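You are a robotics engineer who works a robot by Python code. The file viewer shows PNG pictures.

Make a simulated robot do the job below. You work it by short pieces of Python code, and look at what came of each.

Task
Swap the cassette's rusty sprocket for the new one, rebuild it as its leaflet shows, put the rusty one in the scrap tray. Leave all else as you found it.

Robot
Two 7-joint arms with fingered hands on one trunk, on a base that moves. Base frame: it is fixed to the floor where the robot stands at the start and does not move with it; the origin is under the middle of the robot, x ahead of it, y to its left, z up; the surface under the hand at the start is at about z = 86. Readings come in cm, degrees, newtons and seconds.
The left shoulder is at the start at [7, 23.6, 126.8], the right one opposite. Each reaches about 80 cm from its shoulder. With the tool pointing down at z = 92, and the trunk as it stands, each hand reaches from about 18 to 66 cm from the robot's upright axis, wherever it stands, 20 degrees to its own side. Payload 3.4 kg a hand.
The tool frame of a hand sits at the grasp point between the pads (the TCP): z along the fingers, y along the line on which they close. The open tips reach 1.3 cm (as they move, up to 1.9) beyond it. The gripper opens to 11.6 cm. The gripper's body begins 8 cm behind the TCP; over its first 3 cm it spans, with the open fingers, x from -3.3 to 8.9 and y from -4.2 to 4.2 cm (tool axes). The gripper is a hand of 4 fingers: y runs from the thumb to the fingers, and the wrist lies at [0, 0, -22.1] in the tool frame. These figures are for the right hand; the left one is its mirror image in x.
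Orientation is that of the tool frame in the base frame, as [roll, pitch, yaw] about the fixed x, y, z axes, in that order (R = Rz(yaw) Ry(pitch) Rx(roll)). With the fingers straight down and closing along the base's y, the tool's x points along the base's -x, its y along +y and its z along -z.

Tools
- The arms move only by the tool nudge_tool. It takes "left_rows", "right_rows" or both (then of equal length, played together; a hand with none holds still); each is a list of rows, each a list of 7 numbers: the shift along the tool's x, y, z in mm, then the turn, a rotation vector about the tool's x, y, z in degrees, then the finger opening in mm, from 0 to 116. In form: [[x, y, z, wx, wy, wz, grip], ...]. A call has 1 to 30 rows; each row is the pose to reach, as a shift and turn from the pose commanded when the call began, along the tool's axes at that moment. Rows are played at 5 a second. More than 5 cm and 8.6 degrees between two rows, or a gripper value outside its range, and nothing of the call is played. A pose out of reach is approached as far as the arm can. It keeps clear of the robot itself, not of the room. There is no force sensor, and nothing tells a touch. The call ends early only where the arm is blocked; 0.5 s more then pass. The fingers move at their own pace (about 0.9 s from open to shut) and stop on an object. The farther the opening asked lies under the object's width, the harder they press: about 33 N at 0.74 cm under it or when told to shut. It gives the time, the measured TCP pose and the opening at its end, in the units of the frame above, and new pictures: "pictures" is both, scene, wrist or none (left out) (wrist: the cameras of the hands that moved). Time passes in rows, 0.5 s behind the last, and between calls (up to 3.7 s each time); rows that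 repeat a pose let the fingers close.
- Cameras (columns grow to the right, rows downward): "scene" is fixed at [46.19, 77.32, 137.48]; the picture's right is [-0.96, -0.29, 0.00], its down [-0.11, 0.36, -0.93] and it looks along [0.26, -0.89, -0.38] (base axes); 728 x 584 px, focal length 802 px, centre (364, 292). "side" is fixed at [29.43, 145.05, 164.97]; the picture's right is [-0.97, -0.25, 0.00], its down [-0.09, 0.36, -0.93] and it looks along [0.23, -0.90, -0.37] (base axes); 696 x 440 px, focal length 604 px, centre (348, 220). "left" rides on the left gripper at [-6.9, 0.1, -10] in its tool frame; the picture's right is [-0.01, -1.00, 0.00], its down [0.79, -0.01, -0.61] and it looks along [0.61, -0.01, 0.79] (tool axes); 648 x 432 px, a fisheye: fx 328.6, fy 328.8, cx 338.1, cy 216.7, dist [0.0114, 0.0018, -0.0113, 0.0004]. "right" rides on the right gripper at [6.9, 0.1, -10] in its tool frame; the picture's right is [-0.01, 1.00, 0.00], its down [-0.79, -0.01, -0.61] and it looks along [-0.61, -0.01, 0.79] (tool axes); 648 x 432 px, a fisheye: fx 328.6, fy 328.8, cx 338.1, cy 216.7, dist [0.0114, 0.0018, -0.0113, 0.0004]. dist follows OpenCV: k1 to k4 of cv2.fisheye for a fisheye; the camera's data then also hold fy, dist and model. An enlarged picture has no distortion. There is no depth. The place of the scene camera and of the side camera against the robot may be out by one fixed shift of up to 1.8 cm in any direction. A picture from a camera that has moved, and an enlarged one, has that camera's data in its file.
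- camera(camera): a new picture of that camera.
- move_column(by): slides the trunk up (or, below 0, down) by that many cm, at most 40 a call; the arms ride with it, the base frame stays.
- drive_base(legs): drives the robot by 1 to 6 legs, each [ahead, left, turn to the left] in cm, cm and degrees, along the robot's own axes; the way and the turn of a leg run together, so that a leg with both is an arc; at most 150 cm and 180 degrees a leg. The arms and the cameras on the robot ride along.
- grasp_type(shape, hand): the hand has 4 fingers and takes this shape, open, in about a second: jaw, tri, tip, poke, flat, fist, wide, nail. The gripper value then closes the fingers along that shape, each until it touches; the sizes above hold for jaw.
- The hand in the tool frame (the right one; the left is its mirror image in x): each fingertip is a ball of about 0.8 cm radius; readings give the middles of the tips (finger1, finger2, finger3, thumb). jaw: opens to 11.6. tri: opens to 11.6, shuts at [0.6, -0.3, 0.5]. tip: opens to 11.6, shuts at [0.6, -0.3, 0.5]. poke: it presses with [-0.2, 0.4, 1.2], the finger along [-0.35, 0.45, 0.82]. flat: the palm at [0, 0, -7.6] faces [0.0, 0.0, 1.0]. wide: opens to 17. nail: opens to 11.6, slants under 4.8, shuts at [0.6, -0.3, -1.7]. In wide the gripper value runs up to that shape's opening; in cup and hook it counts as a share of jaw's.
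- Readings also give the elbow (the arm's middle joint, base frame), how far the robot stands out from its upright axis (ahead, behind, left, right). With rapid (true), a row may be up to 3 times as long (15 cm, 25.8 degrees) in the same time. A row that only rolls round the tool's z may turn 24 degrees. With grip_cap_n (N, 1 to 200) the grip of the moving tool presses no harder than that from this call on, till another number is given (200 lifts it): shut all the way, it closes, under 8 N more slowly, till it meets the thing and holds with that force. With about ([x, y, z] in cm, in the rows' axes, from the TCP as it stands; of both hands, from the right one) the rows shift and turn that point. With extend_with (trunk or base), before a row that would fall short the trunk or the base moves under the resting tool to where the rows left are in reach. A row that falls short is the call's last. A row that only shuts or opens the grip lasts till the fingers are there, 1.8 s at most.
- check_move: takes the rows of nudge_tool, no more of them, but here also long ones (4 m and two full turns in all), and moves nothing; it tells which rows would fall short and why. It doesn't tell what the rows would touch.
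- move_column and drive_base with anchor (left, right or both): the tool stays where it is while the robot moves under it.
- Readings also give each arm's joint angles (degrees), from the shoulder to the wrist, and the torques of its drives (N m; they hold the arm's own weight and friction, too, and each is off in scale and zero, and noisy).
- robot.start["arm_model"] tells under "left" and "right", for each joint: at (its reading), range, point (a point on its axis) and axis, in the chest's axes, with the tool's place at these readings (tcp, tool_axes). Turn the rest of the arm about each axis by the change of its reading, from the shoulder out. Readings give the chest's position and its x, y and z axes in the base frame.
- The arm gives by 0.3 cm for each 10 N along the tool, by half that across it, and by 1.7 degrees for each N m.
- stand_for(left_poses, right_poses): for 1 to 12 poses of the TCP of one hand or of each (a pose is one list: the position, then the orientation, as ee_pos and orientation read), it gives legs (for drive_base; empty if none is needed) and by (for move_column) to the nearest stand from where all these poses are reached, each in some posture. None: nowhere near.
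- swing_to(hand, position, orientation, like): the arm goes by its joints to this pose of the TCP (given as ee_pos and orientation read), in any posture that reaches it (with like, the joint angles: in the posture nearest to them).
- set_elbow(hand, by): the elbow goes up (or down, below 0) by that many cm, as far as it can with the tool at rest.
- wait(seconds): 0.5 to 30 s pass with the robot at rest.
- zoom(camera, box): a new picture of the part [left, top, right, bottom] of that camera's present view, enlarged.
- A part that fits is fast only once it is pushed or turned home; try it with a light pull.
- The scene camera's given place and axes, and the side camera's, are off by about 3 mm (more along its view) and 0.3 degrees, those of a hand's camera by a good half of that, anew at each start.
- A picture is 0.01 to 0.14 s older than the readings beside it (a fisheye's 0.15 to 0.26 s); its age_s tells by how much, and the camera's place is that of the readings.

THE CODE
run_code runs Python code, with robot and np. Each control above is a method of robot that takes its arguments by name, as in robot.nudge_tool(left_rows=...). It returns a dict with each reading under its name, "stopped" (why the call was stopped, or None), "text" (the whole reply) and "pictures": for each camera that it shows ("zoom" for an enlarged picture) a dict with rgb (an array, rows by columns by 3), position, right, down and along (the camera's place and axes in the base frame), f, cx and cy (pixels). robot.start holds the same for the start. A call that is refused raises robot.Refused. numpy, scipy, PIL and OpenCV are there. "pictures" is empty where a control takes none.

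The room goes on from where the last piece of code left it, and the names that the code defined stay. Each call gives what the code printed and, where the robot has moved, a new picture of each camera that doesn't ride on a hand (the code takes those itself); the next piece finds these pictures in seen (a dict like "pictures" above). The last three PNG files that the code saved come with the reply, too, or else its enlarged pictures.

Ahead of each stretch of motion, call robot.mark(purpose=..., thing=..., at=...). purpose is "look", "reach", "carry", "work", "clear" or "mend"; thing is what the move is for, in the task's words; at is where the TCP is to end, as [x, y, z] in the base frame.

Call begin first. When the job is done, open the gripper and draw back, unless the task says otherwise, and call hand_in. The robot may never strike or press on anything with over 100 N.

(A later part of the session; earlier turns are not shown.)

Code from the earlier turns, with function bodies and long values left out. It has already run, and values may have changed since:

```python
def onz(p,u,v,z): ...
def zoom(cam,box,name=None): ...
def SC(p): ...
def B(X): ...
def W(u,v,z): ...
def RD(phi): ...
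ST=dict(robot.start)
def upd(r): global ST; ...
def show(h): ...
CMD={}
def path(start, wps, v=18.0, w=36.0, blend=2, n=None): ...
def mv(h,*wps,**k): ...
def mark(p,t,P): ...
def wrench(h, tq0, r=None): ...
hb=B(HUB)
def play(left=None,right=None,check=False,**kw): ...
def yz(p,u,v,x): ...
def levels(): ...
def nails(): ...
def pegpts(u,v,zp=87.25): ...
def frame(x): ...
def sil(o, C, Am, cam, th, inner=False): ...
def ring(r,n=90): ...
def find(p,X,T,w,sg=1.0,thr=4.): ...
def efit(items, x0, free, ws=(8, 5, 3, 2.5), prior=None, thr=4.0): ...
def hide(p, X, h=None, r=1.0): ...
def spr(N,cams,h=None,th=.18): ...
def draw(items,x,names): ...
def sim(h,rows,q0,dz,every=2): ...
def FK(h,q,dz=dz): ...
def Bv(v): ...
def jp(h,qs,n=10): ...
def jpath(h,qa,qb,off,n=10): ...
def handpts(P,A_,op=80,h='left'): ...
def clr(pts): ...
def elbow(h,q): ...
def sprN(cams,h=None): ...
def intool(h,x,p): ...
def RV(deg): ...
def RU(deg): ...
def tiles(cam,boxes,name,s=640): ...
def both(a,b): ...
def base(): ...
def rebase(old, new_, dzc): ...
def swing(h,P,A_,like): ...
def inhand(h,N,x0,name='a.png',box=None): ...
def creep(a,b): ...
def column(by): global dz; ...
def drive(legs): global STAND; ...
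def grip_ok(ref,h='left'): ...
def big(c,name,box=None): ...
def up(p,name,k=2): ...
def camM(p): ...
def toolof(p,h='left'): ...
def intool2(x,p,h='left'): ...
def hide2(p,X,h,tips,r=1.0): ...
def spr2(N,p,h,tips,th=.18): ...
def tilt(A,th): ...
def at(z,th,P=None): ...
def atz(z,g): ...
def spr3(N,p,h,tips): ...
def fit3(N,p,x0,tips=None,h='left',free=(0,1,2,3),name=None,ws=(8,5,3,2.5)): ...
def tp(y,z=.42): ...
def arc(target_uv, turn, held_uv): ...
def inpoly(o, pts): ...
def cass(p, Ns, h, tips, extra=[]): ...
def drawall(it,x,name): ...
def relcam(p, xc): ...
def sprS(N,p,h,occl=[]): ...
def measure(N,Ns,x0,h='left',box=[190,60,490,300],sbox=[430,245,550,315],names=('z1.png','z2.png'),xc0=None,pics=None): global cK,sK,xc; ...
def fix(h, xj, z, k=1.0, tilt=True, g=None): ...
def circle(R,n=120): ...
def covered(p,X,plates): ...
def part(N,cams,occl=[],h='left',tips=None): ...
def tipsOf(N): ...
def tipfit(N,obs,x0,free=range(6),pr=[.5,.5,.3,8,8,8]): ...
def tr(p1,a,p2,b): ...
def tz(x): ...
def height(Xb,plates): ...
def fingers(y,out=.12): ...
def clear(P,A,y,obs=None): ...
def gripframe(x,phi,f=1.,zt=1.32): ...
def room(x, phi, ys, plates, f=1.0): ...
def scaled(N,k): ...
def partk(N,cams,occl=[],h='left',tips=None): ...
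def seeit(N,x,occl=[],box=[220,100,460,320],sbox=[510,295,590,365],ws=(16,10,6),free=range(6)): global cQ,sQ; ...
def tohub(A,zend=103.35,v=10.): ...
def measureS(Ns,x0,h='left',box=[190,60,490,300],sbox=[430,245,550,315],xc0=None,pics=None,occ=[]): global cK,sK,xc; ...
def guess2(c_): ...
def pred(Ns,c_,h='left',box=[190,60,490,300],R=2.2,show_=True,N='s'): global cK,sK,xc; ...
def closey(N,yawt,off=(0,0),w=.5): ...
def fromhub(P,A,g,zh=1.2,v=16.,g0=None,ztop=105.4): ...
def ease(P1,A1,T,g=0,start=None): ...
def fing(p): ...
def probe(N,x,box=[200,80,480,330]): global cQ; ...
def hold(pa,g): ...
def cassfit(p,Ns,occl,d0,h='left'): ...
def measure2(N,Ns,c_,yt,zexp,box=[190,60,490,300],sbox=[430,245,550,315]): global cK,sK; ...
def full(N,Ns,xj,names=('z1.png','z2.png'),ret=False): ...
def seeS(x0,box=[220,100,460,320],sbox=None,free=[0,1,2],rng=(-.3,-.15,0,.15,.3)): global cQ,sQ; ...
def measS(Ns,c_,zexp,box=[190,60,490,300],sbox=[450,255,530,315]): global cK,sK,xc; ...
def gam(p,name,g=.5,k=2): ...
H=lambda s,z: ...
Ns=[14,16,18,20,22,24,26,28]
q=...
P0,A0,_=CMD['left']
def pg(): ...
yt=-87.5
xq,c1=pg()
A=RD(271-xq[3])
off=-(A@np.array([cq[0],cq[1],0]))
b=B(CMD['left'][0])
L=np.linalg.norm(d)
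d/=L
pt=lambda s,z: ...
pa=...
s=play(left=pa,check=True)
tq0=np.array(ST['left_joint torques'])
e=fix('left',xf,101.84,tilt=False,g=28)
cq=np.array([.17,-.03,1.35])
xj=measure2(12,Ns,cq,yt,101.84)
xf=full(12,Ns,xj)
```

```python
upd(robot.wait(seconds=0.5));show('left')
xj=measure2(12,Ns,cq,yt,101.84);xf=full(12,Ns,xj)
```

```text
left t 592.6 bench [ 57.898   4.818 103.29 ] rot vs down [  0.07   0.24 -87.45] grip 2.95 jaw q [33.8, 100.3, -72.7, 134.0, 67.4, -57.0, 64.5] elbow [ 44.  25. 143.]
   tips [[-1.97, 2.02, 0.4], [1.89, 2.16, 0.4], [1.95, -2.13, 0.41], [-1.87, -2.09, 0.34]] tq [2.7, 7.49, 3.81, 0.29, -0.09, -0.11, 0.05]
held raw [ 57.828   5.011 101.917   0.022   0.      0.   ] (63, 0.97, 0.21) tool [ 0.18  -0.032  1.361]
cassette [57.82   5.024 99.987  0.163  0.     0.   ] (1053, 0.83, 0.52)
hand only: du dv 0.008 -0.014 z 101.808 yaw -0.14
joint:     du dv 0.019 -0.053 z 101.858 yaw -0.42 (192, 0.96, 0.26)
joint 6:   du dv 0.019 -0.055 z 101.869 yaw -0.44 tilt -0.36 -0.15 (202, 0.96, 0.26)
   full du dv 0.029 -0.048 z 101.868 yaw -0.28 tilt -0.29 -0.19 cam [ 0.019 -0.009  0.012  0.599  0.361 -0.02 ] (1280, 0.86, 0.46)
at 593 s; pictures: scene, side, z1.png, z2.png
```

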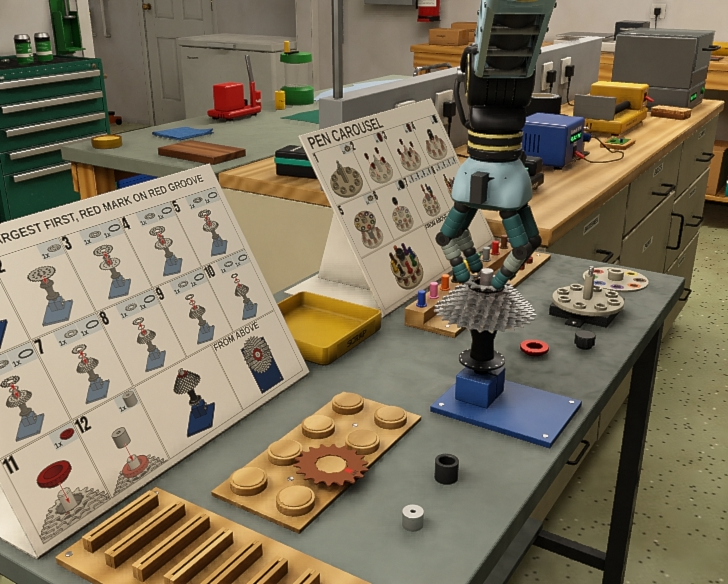

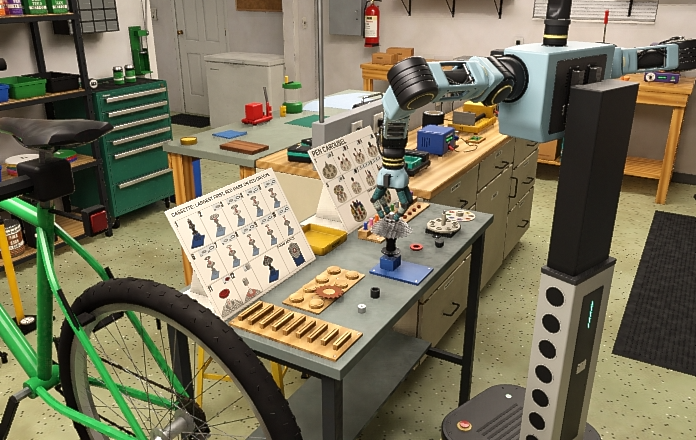

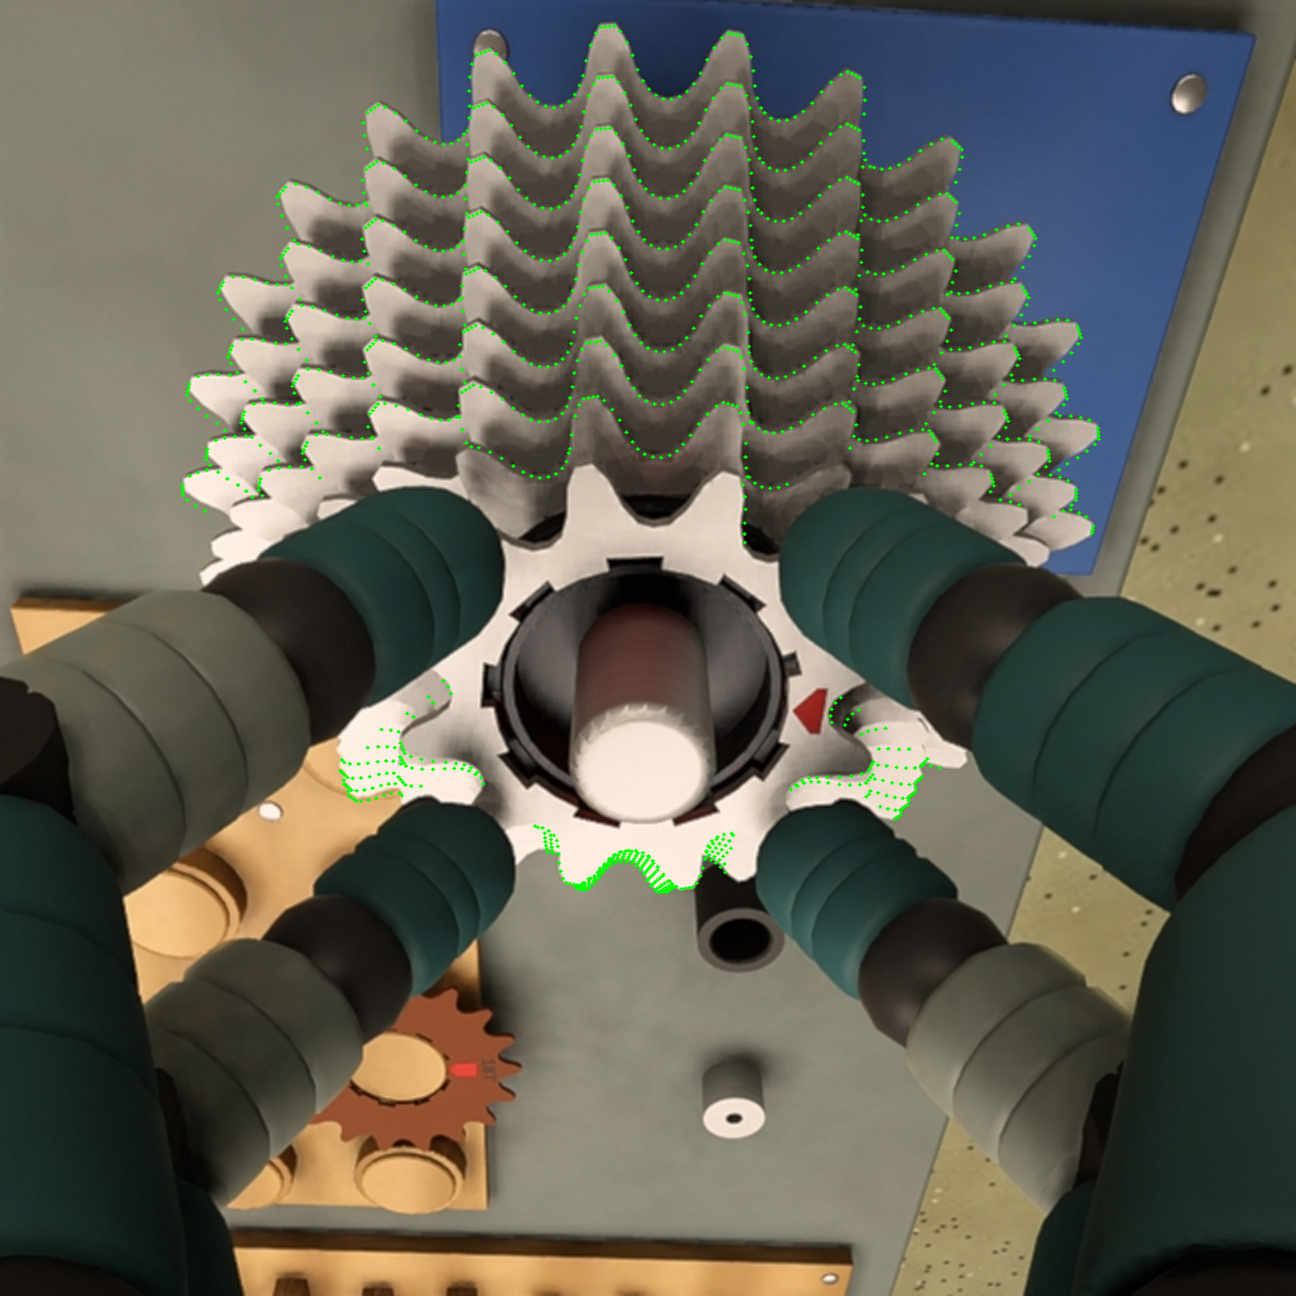

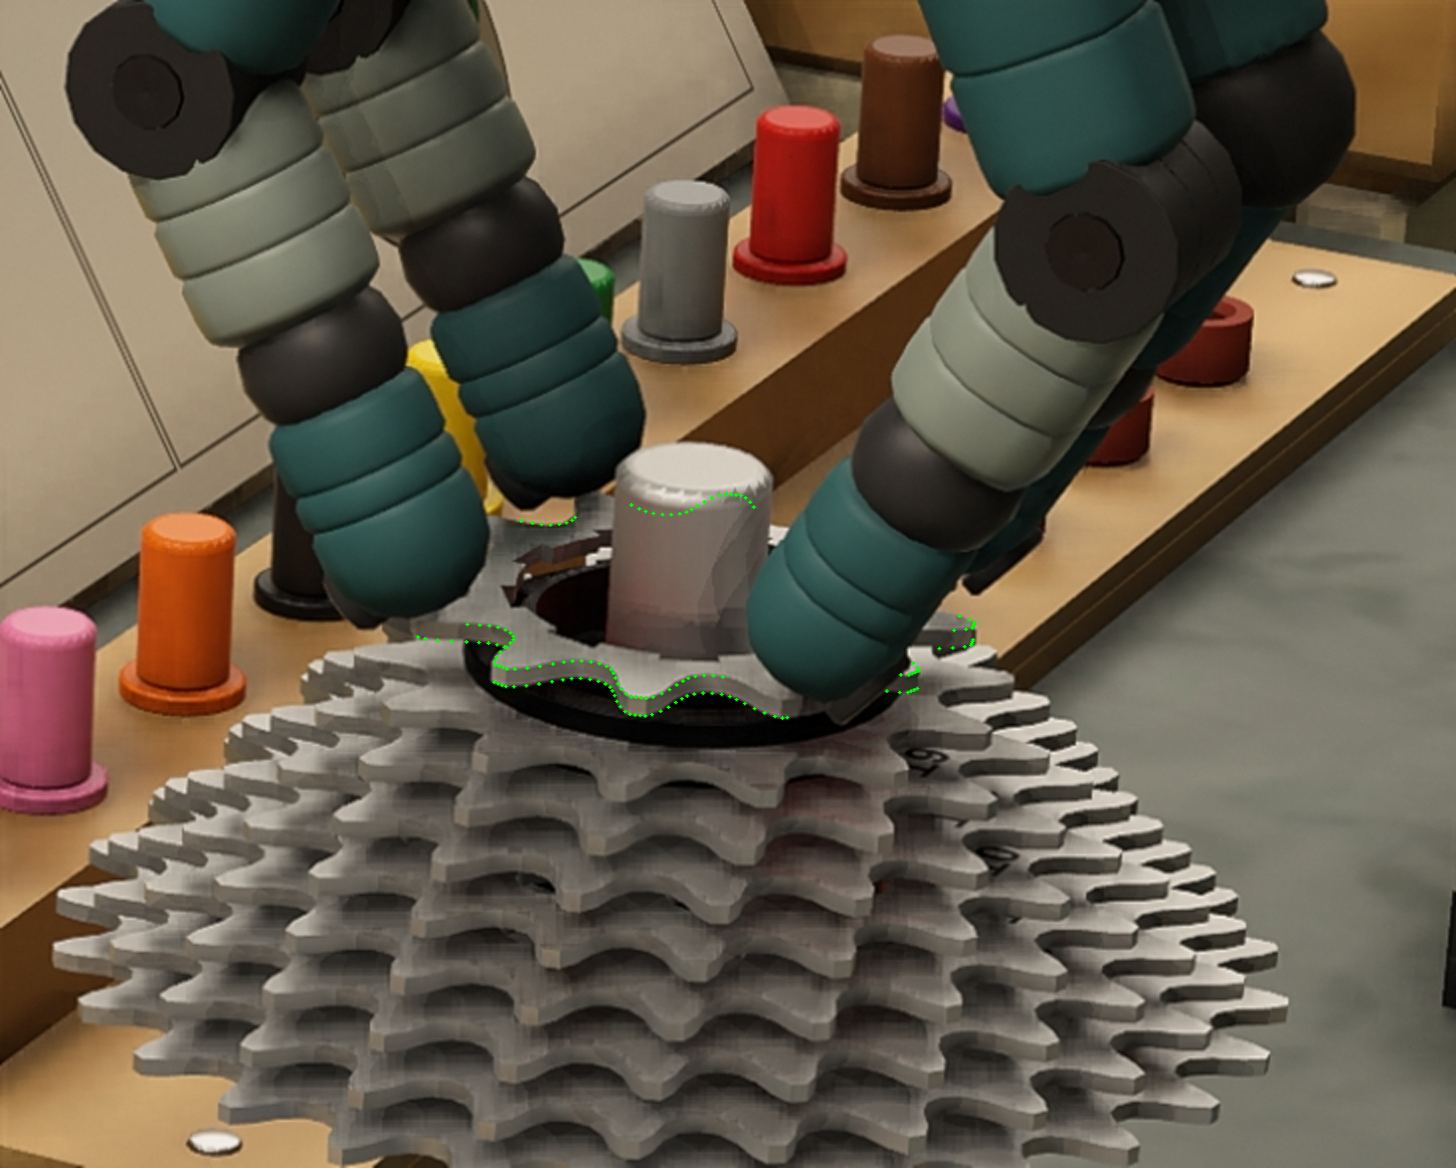

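```python
tq0=np.array(ST['left_joint torques'])
xm=np.array(xf).copy();xm[0]=hb[0]+.02;xm[1]=hb[1]-.035;xm[3]=0
e=fix('left',xm,101.45,tilt=False,g=28);mark('carry','12T sprocket',e[0])
r=play(left=ease(e[0],e[1],0.8,28)+[e]);print(wrench('left',tq0))
xj=measure2(12,Ns,cq,yt,101.58);xf=full(12,Ns,xj)
```

```text
left t 593.6 bench [ 57.86    4.766 102.92 ] rot vs down [  0.07   0.24 -87.45] grip 2.94 jaw q [33.5, 99.9, -73.0, 133.6, 66.9, -56.6, 64.7] elbow [ 44.  25. 143.]
   tips [[-1.97, 2.02, 0.4], [1.89, 2.16, 0.4], [1.95, -2.13, 0.41], [-1.87, -2.09, 0.34]] tq [1.77, 7.14, 2.92, -0.36, -0.09, -0.37, -0.02]
   err(bench) [-0.035 -0.091  0.01 ] [ 0.22  0.05 -0.43]
[-0.29  0.68 -3.85  0.    0.1  -0.06]
held raw [ 57.888   5.11  101.891  -1.26    0.      0.   ] (47, 0.7, 0.54) tool [0.294 0.016 1.071]
cassette [ 57.842   4.973 100.05    0.056   0.      0.   ] (948, 0.86, 0.45)
hand only: du dv 0.046 0.137 z 101.719 yaw -1.32
joint:     du dv -0.000 0.180 z 101.613 yaw -0.86 (107, 0.84, 0.44)
joint 6:   du dv -0.030 0.117 z 101.598 yaw -0.01 tilt -0.11 -0.25 (158, 0.96, 0.24)
   full du dv -0.031 0.119 z 101.598 yaw 0.07 tilt -0.12 -0.28 cam [ 0.01  -0.024  0.043  0.801  0.292  0.097] (1184, 0.88, 0.42)
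at 594 s; pictures: scene, side, z1.png, z2.png
```

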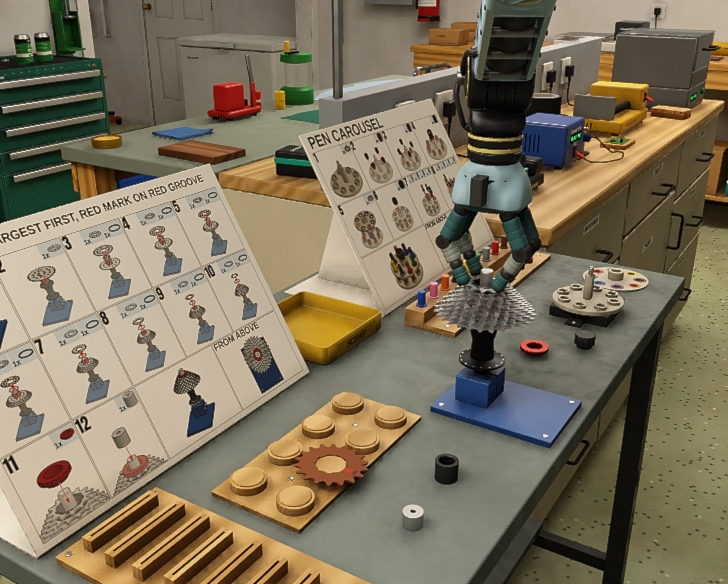

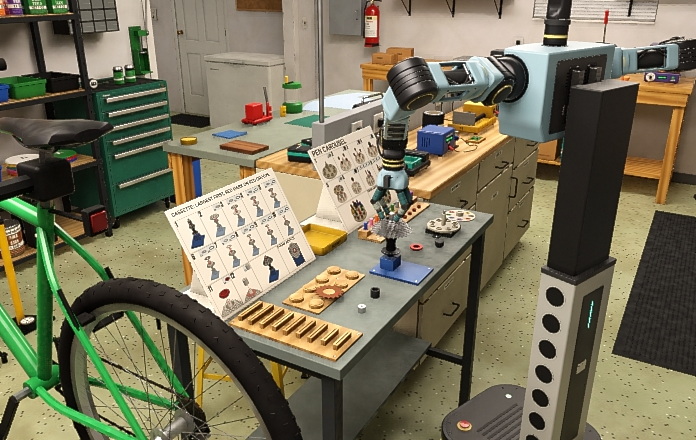

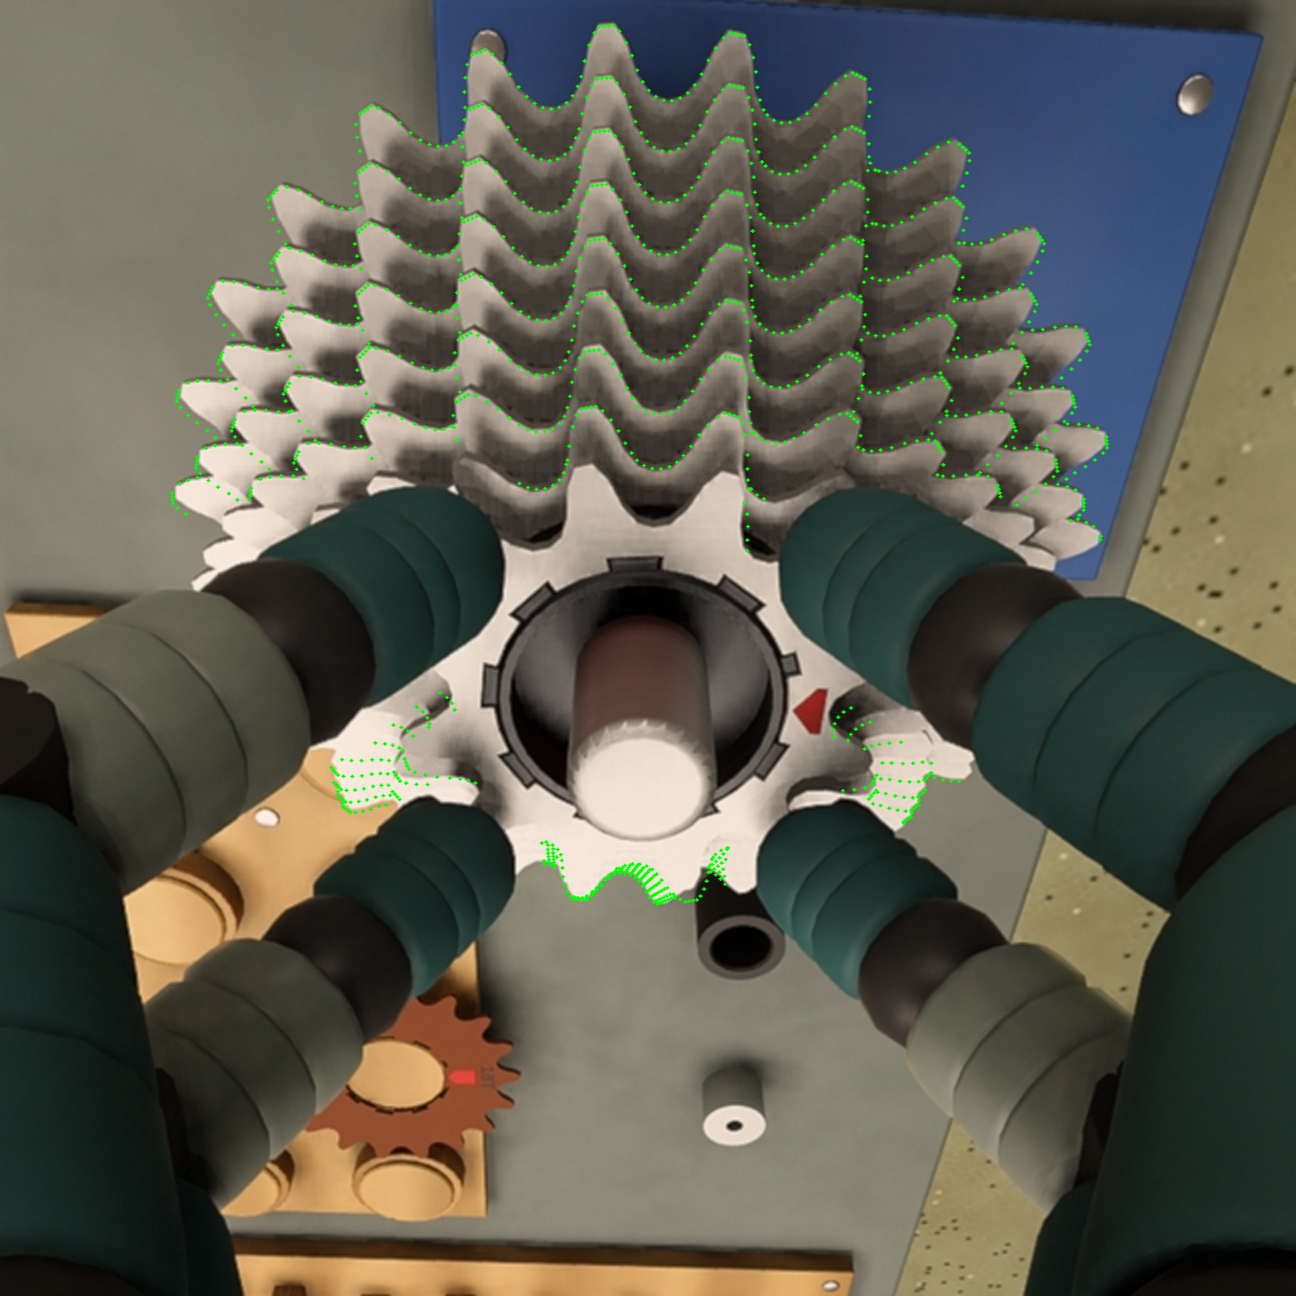

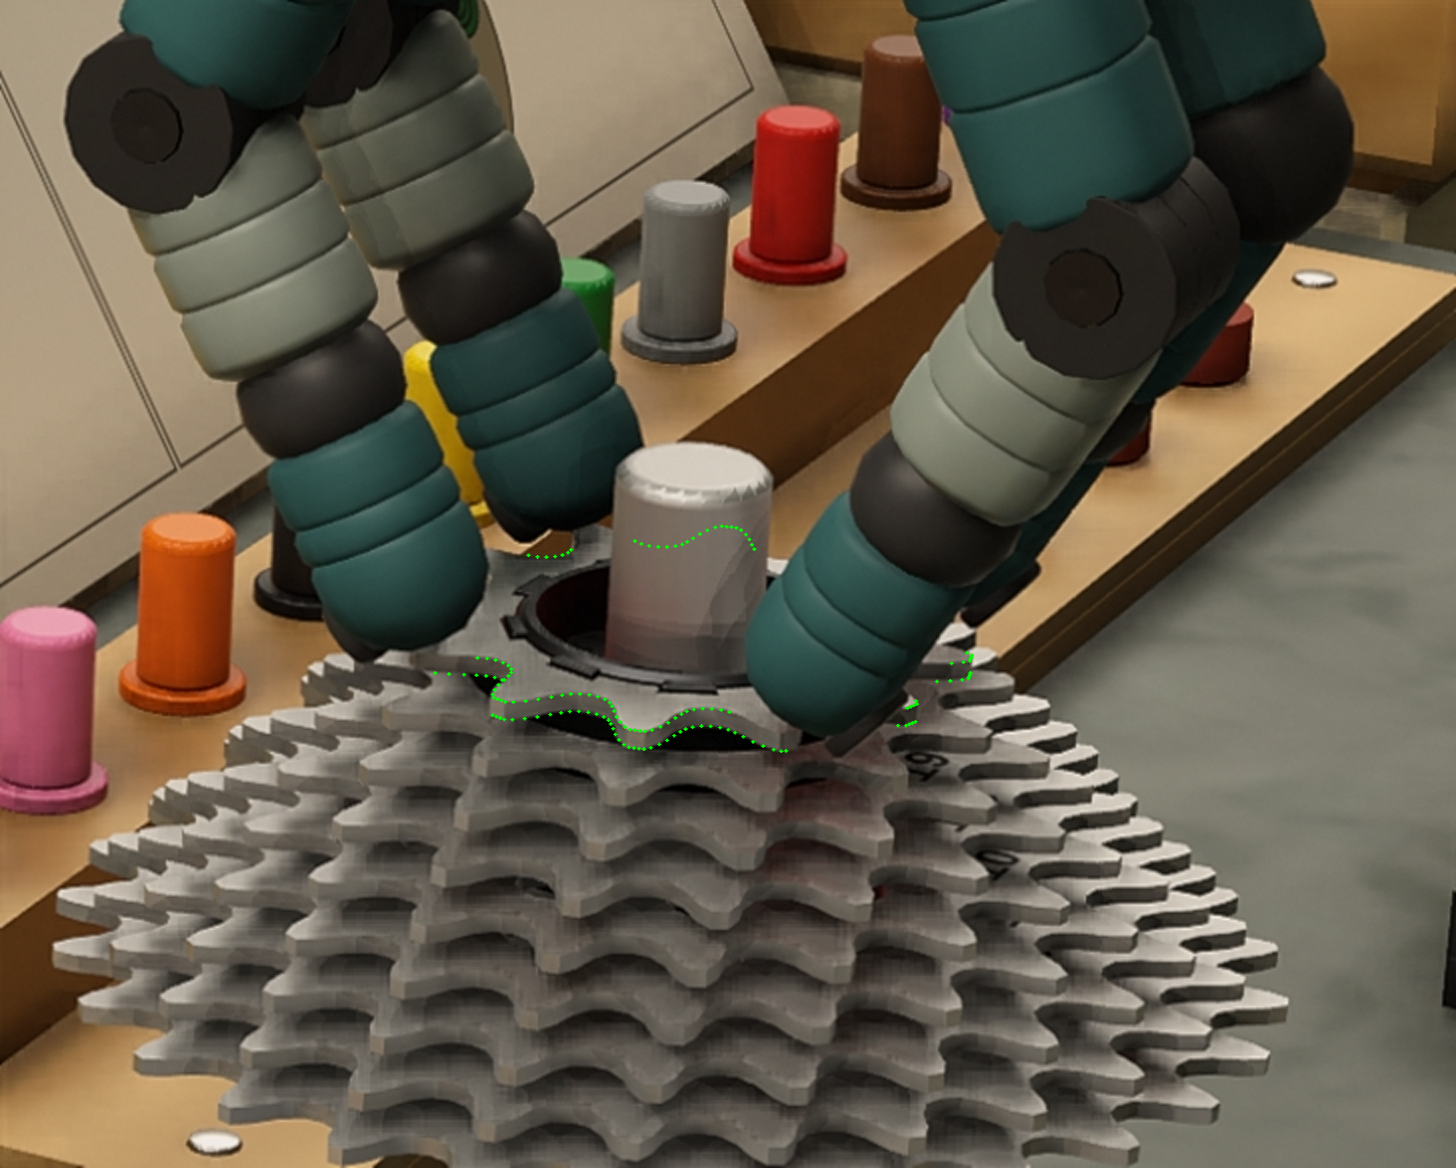

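```python
z1=zoom('scene',[0,380,200,560]);gam(z1,'z1.png')
z2=zoom('scene',[505,325,565,370]);gam(z2,'z2.png')
print(ST['right_fingertips'],ST['right_grip_width'])
print([k for k in ST.keys()])
```

```text
[[1.9, 3.84, -0.71], [-1.89, 3.78, -0.61], [-1.85, -3.79, -0.7], [1.87, -3.81, -0.52]] 5.98
['stopped', 'text', 't', 'left_ee_pos', 'left_orientation', 'left_grip_width', 'left_shape', 'left_fingertips', 'left_joint angles', 'left_joint torques', 'left_elbow', 'right_ee_pos', 'right_orientation', 'right_grip_width', 'right_shape', 'right_fingertips', 'right_joint angles', 'right_joint torques', 'right_elbow', "left joints allow a turn about the tool's z of", 'trunk travel left (down, up)', 'robot x, y, heading', 'stands out', 'chest position', 'chest axes', 'pictures']
at 594 s; pictures: z1.png, z2.png
```

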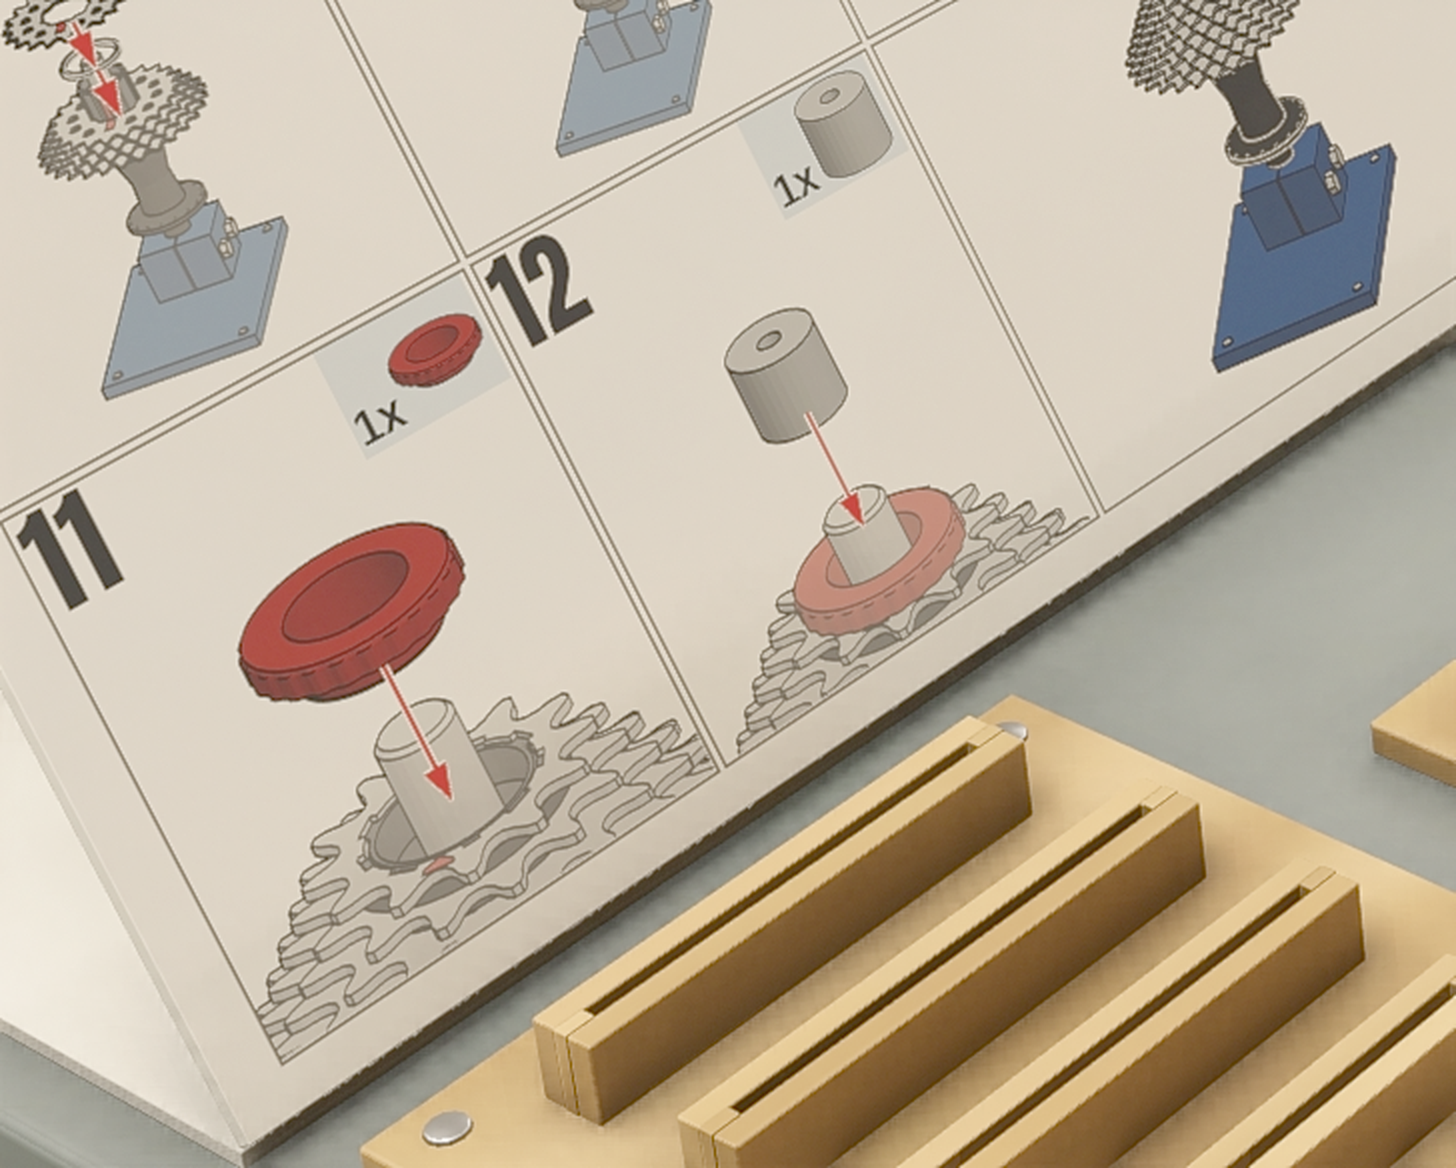

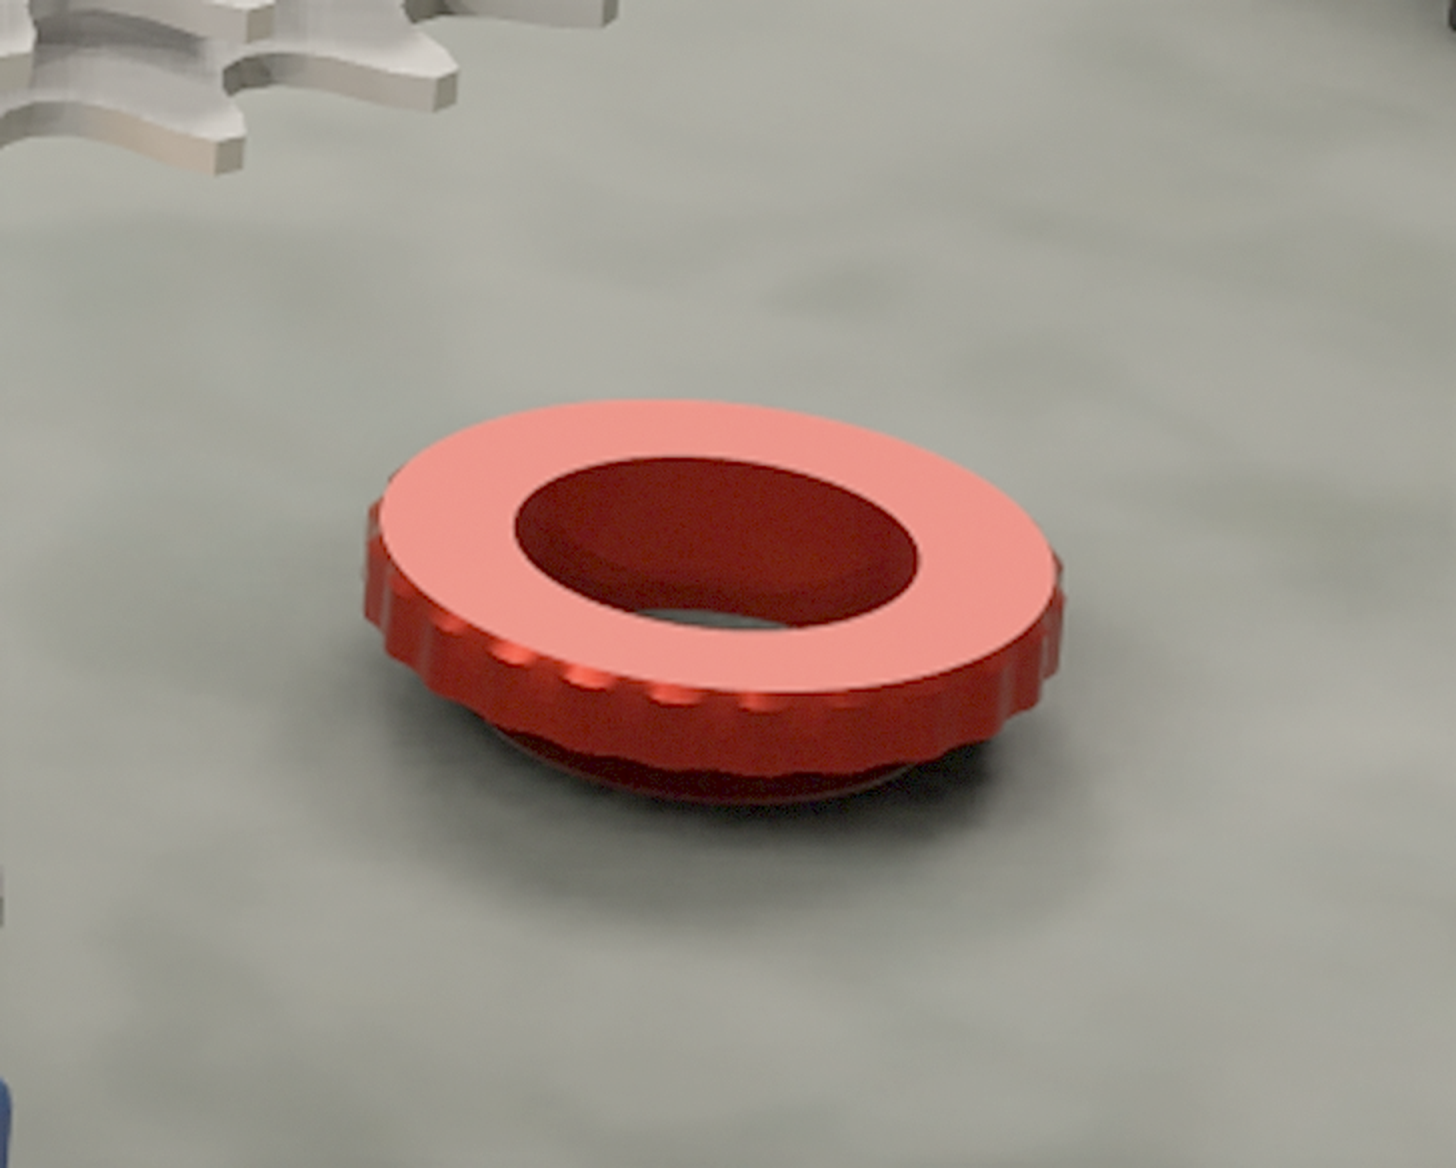

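```python
def ringit(cams,h='left',rs=(2.0,1.18),occ=None):
    a=np.linspace(0,2*np.pi,90,endpoint=False);c,s=np.cos(a),np.sin(a)
    def it(x):
        C,Am=frame(x);out=[]
        for p in cams:
            X=np.vstack([C+(np.c_[c,s,0*c]*r)@Am.T for r in rs]);T=np.vstack([np.c_[-s,c,0*c]@Am.T for r in rs]);m=np.ones(len(X),bool)
            if occ is not None: m&=occ(p,X)
            out.append((p,X,T,m))
        return out
    return it
sQ=SC(zoom('scene',[505,325,565,370]))
xL=np.array([57.1,-11.75,86.7,0,0,0]);it=ringit([sQ])
print(B(onz(sQ,[717,545],86.7)))
xL[:2]=B(onz(sQ,[717,545],86.7))[:2]
xL,q=efit(it,xL,[0,1],ws=(20,12,8,5));print(xL.round(2),q);draw(it,xL,['z2.png'])
P0,A0,_=CMD['left']
pa=[[P0+[0,0,.05],A0,33.],[P0+[0,0,.25],A0,38.]];pa+=hold(path(pa[-1],[(P0+[0,0,2.7],A0,38)],v=6,blend=2),38)
mark('clear','12T sprocket',pa[-1][0]);r=play(left=pa)
upd(robot.grasp_type(shape='nail',hand='left'));CMD['left'][2]=116.;show('left')
z1=SC(zoom('scene',[450,255,530,315]));up(z1,'z1.png')
```

```text
Traceback (most recent call last):
  File "code265", line 13, in <module>
    print(B(onz(sQ,[717,545],86.7)))
            ~~~^^^^^^^^^^^^^^^^^^^
TypeError: onz() missing 1 required positional argument: 'z'
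at 594 s; pictures: 937_zoom.png
```

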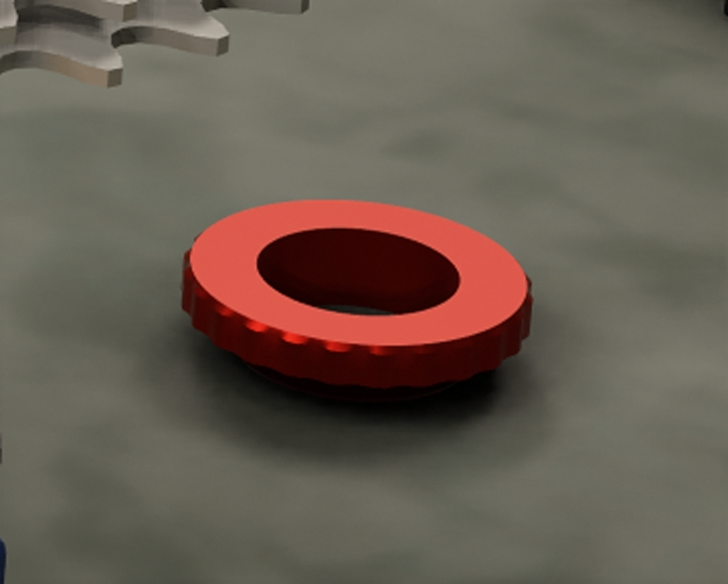

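```python
xL[:2]=B(onz(sQ,358.5,272,86.7))[:2]
xL,q=efit(it,xL,[0,1],ws=(12,8,5));print(xL.round(2),q)
for rs in [(1.96,1.18),(2.0,1.2),(1.98,1.16)]:
    print(rs,[efit(ringit([sQ],rs=(r_,)),xL,[0,1],ws=(8,5,3))[1] for r_ in rs])
draw(it,xL,['z2.png'])
P0,A0,_=CMD['left']
pa=[[P0+[0,0,.05],A0,33.],[P0+[0,0,.25],A0,38.]];pa+=hold(path(pa[-1],[(P0+[0,0,2.7],A0,38)],v=6,blend=2),38)
mark('clear','12T sprocket',pa[-1][0]);r=play(left=pa)
upd(robot.grasp_type(shape='nail',hand='left'));CMD['left'][2]=116.;show('left')
z1=SC(zoom('scene',[450,255,530,315]));up(z1,'z1.png')
```

```text
[ 57.12 -11.74  86.7    0.     0.     0.  ] (146, 0.3, 2.31)
(1.96, 1.18) [(59, 0.58, 0.73), (70, 0.59, 0.76)]
(2.0, 1.2) [(49, 0.57, 0.82), (56, 0.57, 0.76)]
(1.98, 1.16) [(51, 0.57, 0.82), (90, 0.96, 0.55)]
left t 595.3 bench [ 57.914   4.76  105.5  ] rot vs down [ -0.     0.16 -87.45] grip 3.76 jaw q [35.2, 103.6, -70.6, 136.7, 71.2, -58.6, 63.1] elbow [ 43.  25. 144.]
   tips [[-1.91, 2.68, 0.46], [1.99, 2.7, 0.52], [1.96, -2.76, 0.54], [-1.89, -2.69, 0.48]] tq [3.32, 7.87, 4.3, -0.16, 0.02, -0.21, -0.06]
   err(bench) [ 0.018 -0.096 -0.11 ] [ 0.12  0.08 -0.43]
left t 596.2 bench [ 57.923   4.762 105.49 ] rot vs down [  0.07   0.24 -87.45] grip 11.55 nail q [35.3, 103.6, -70.6, 136.6, 71.2, -58.7, 63.1] elbow [ 43.  25. 144.]
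   tips [[-1.94, 6.51, 0.54], [1.93, 6.52, 0.54], [1.93, -6.47, 0.52], [-1.95, -6.47, 0.49]] tq [2.55, 7.82, 3.82, 0.03, -0.1, -0.09, -0.03]
at 596 s; pictures: scene, side, z2.png, z1.png
```

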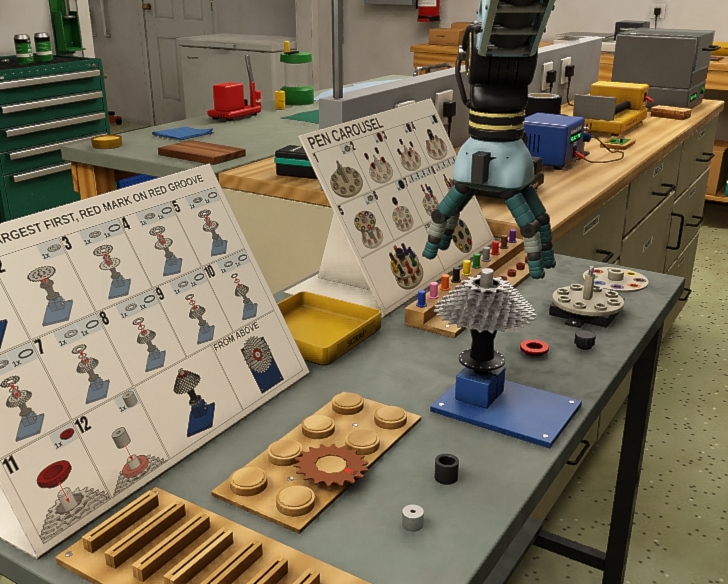

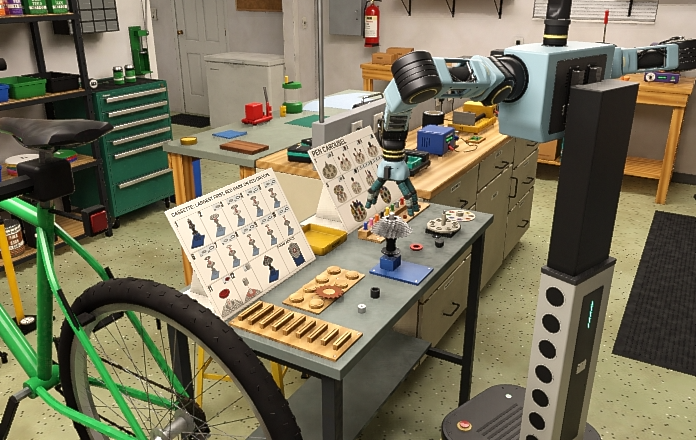

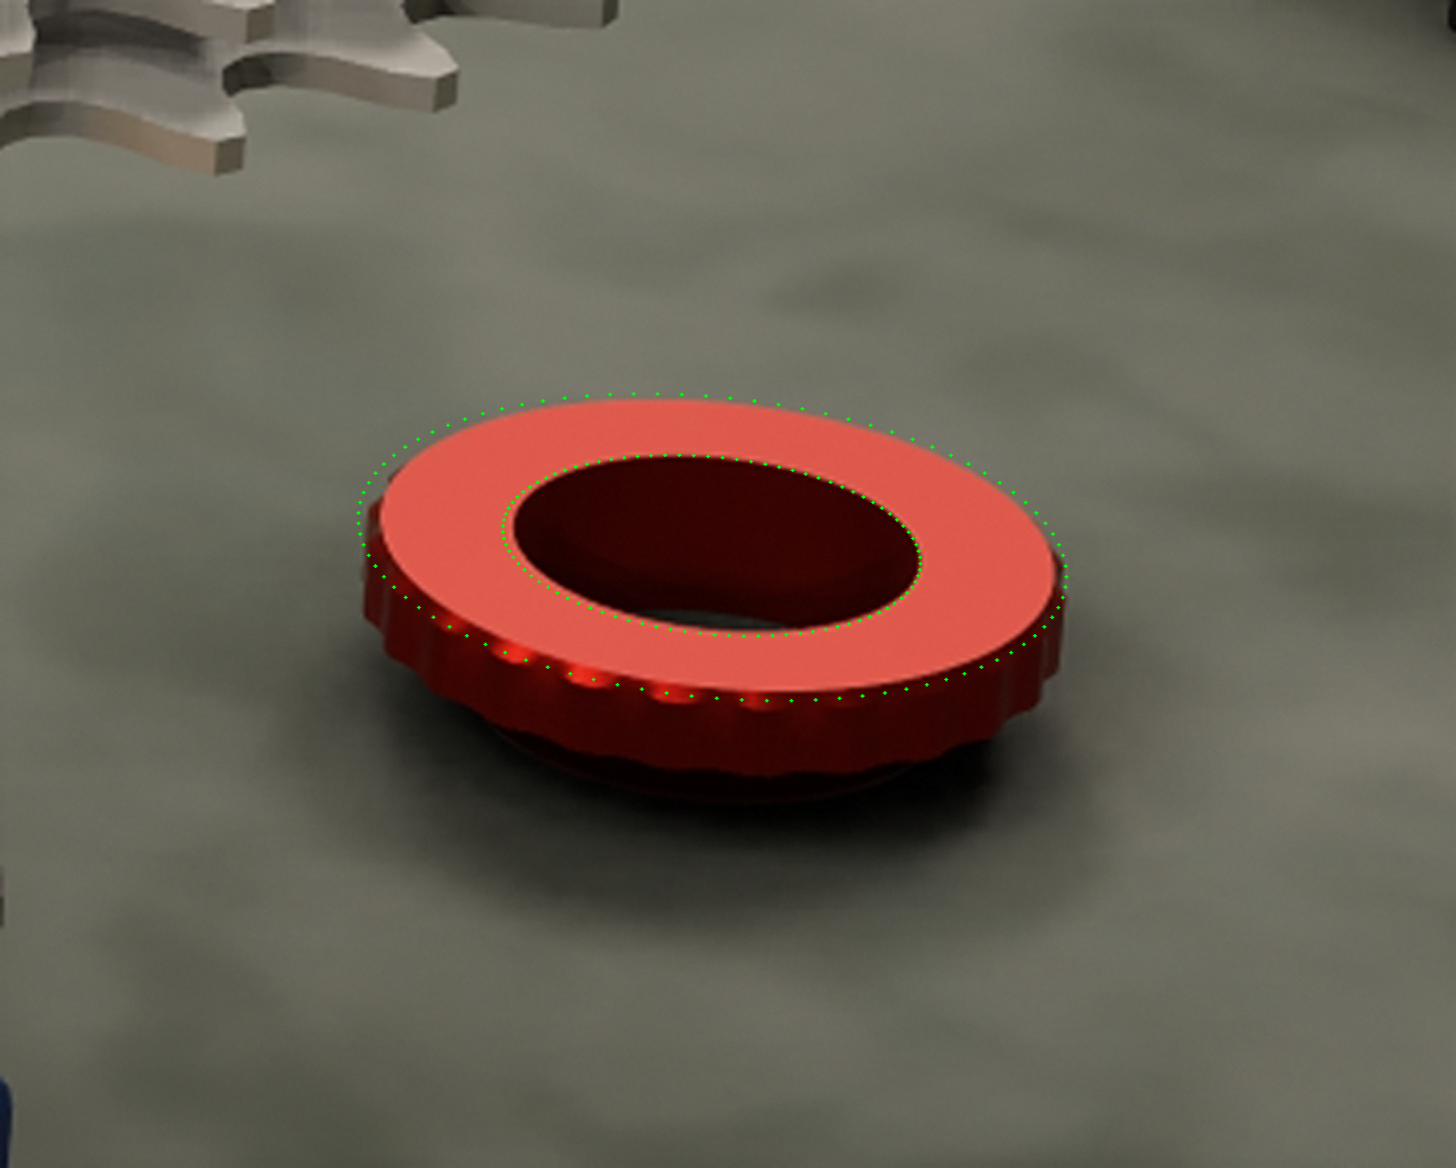

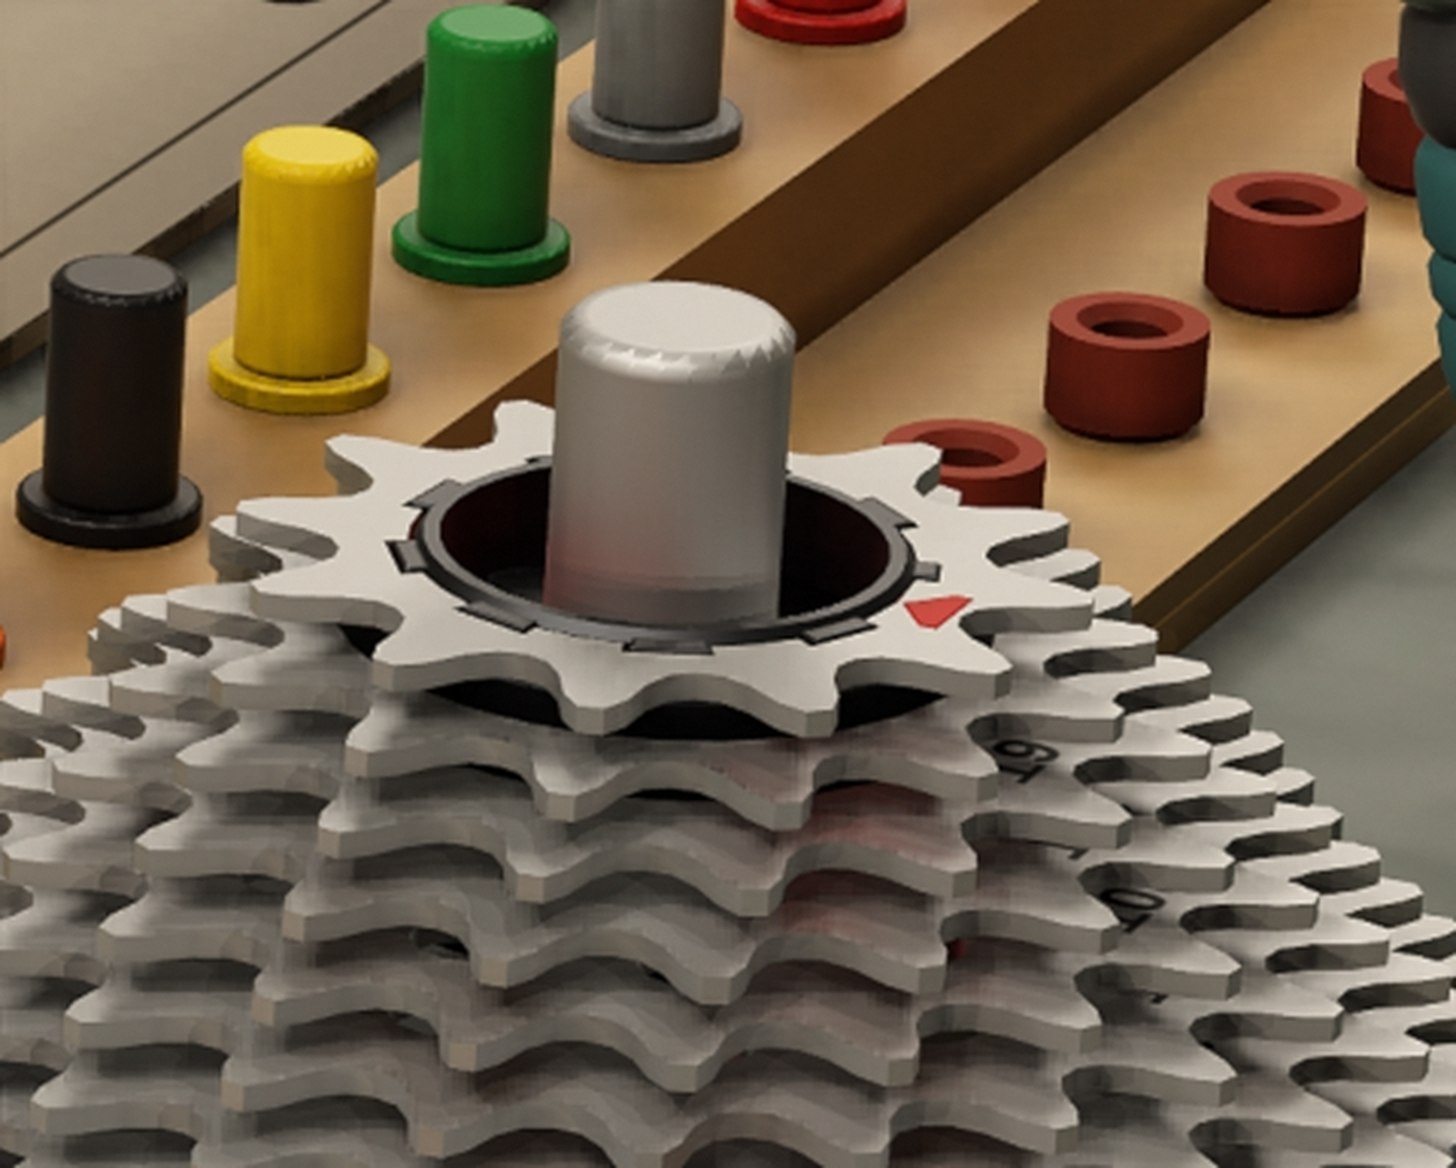

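```python
RS=(1.91,1.15)
it=ringit([sQ],rs=RS);xL,q=efit(it,xL,[0,1],ws=(8,5,3));print(xL.round(2),q)
P0,A0,_=CMD['left'];A=RD(345)
d=np.array([xL[0]-hb[0],xL[1]-hb[1]]);L=np.linalg.norm(d);d/=L
pt=lambda s,z:W(hb[0]+d[0]*s,hb[1]+d[1]*s,z)
pa=mv('left',(pt(6,105.8),RD(284),75),(pt(15.3,103),RD(308),42),(pt(L,97),RD(327),40),(pt(L,89),A,38),(pt(L,87.3),A,38,6),v=16,w=38,blend=3)
print(len(pa),play(left=pa,check=True)[:100])
mark('reach','lockring',pt(L,85.5));r=play(left=pa)
tq0=np.array(ST['left_joint torques'])
cQ=zoom('left',[200,80,480,330]);cQ['hand']=True
sQ=SC(zoom('scene',[495,305,575,375]))
it=ringit([cQ],rs=RS);x,q=efit(it,xL,[0,1],ws=(20,12,8));x,q=efit(it,x,[0,1,2],ws=(8,5,3));print(x.round(3),q,intool2(x,cQ)[0].round(3));draw(it,x,['z1.png']);up(sQ,'z2.png')
```

```text
[ 57.1  -11.77  86.7    0.     0.     0.  ] (180, 1.0, 0.23)
14 every row is in reach
left fingertips at the last pose, as now bent (base frame): [[56.7, -22.0, 86.
left t 599.4 bench [ 57.152 -11.863  87.36 ] rot vs down [  0.01   0.1  -15.15] grip 3.74 nail q [26.0, 50.7, -75.1, 105.2, 41.0, -66.9, 154.4] elbow [ 50.  14. 123.]
   tips [[-1.89, 2.51, -1.59], [1.98, 2.6, -1.55], [1.94, -2.51, -1.53], [-1.91, -2.6, -1.59]] tq [5.48, 4.17, 3.91, 1.77, -0.16, -0.01, 0.03]
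   err(bench) [ 0.049 -0.094  0.06 ] [ 0.05  0.09 -0.15]
[ 56.918 -11.599  86.6     0.      0.      0.   ] (152, 0.94, 0.16) [0.215 0.264 0.717]
at 599 s; pictures: scene, side, z1.png, z2.png
```

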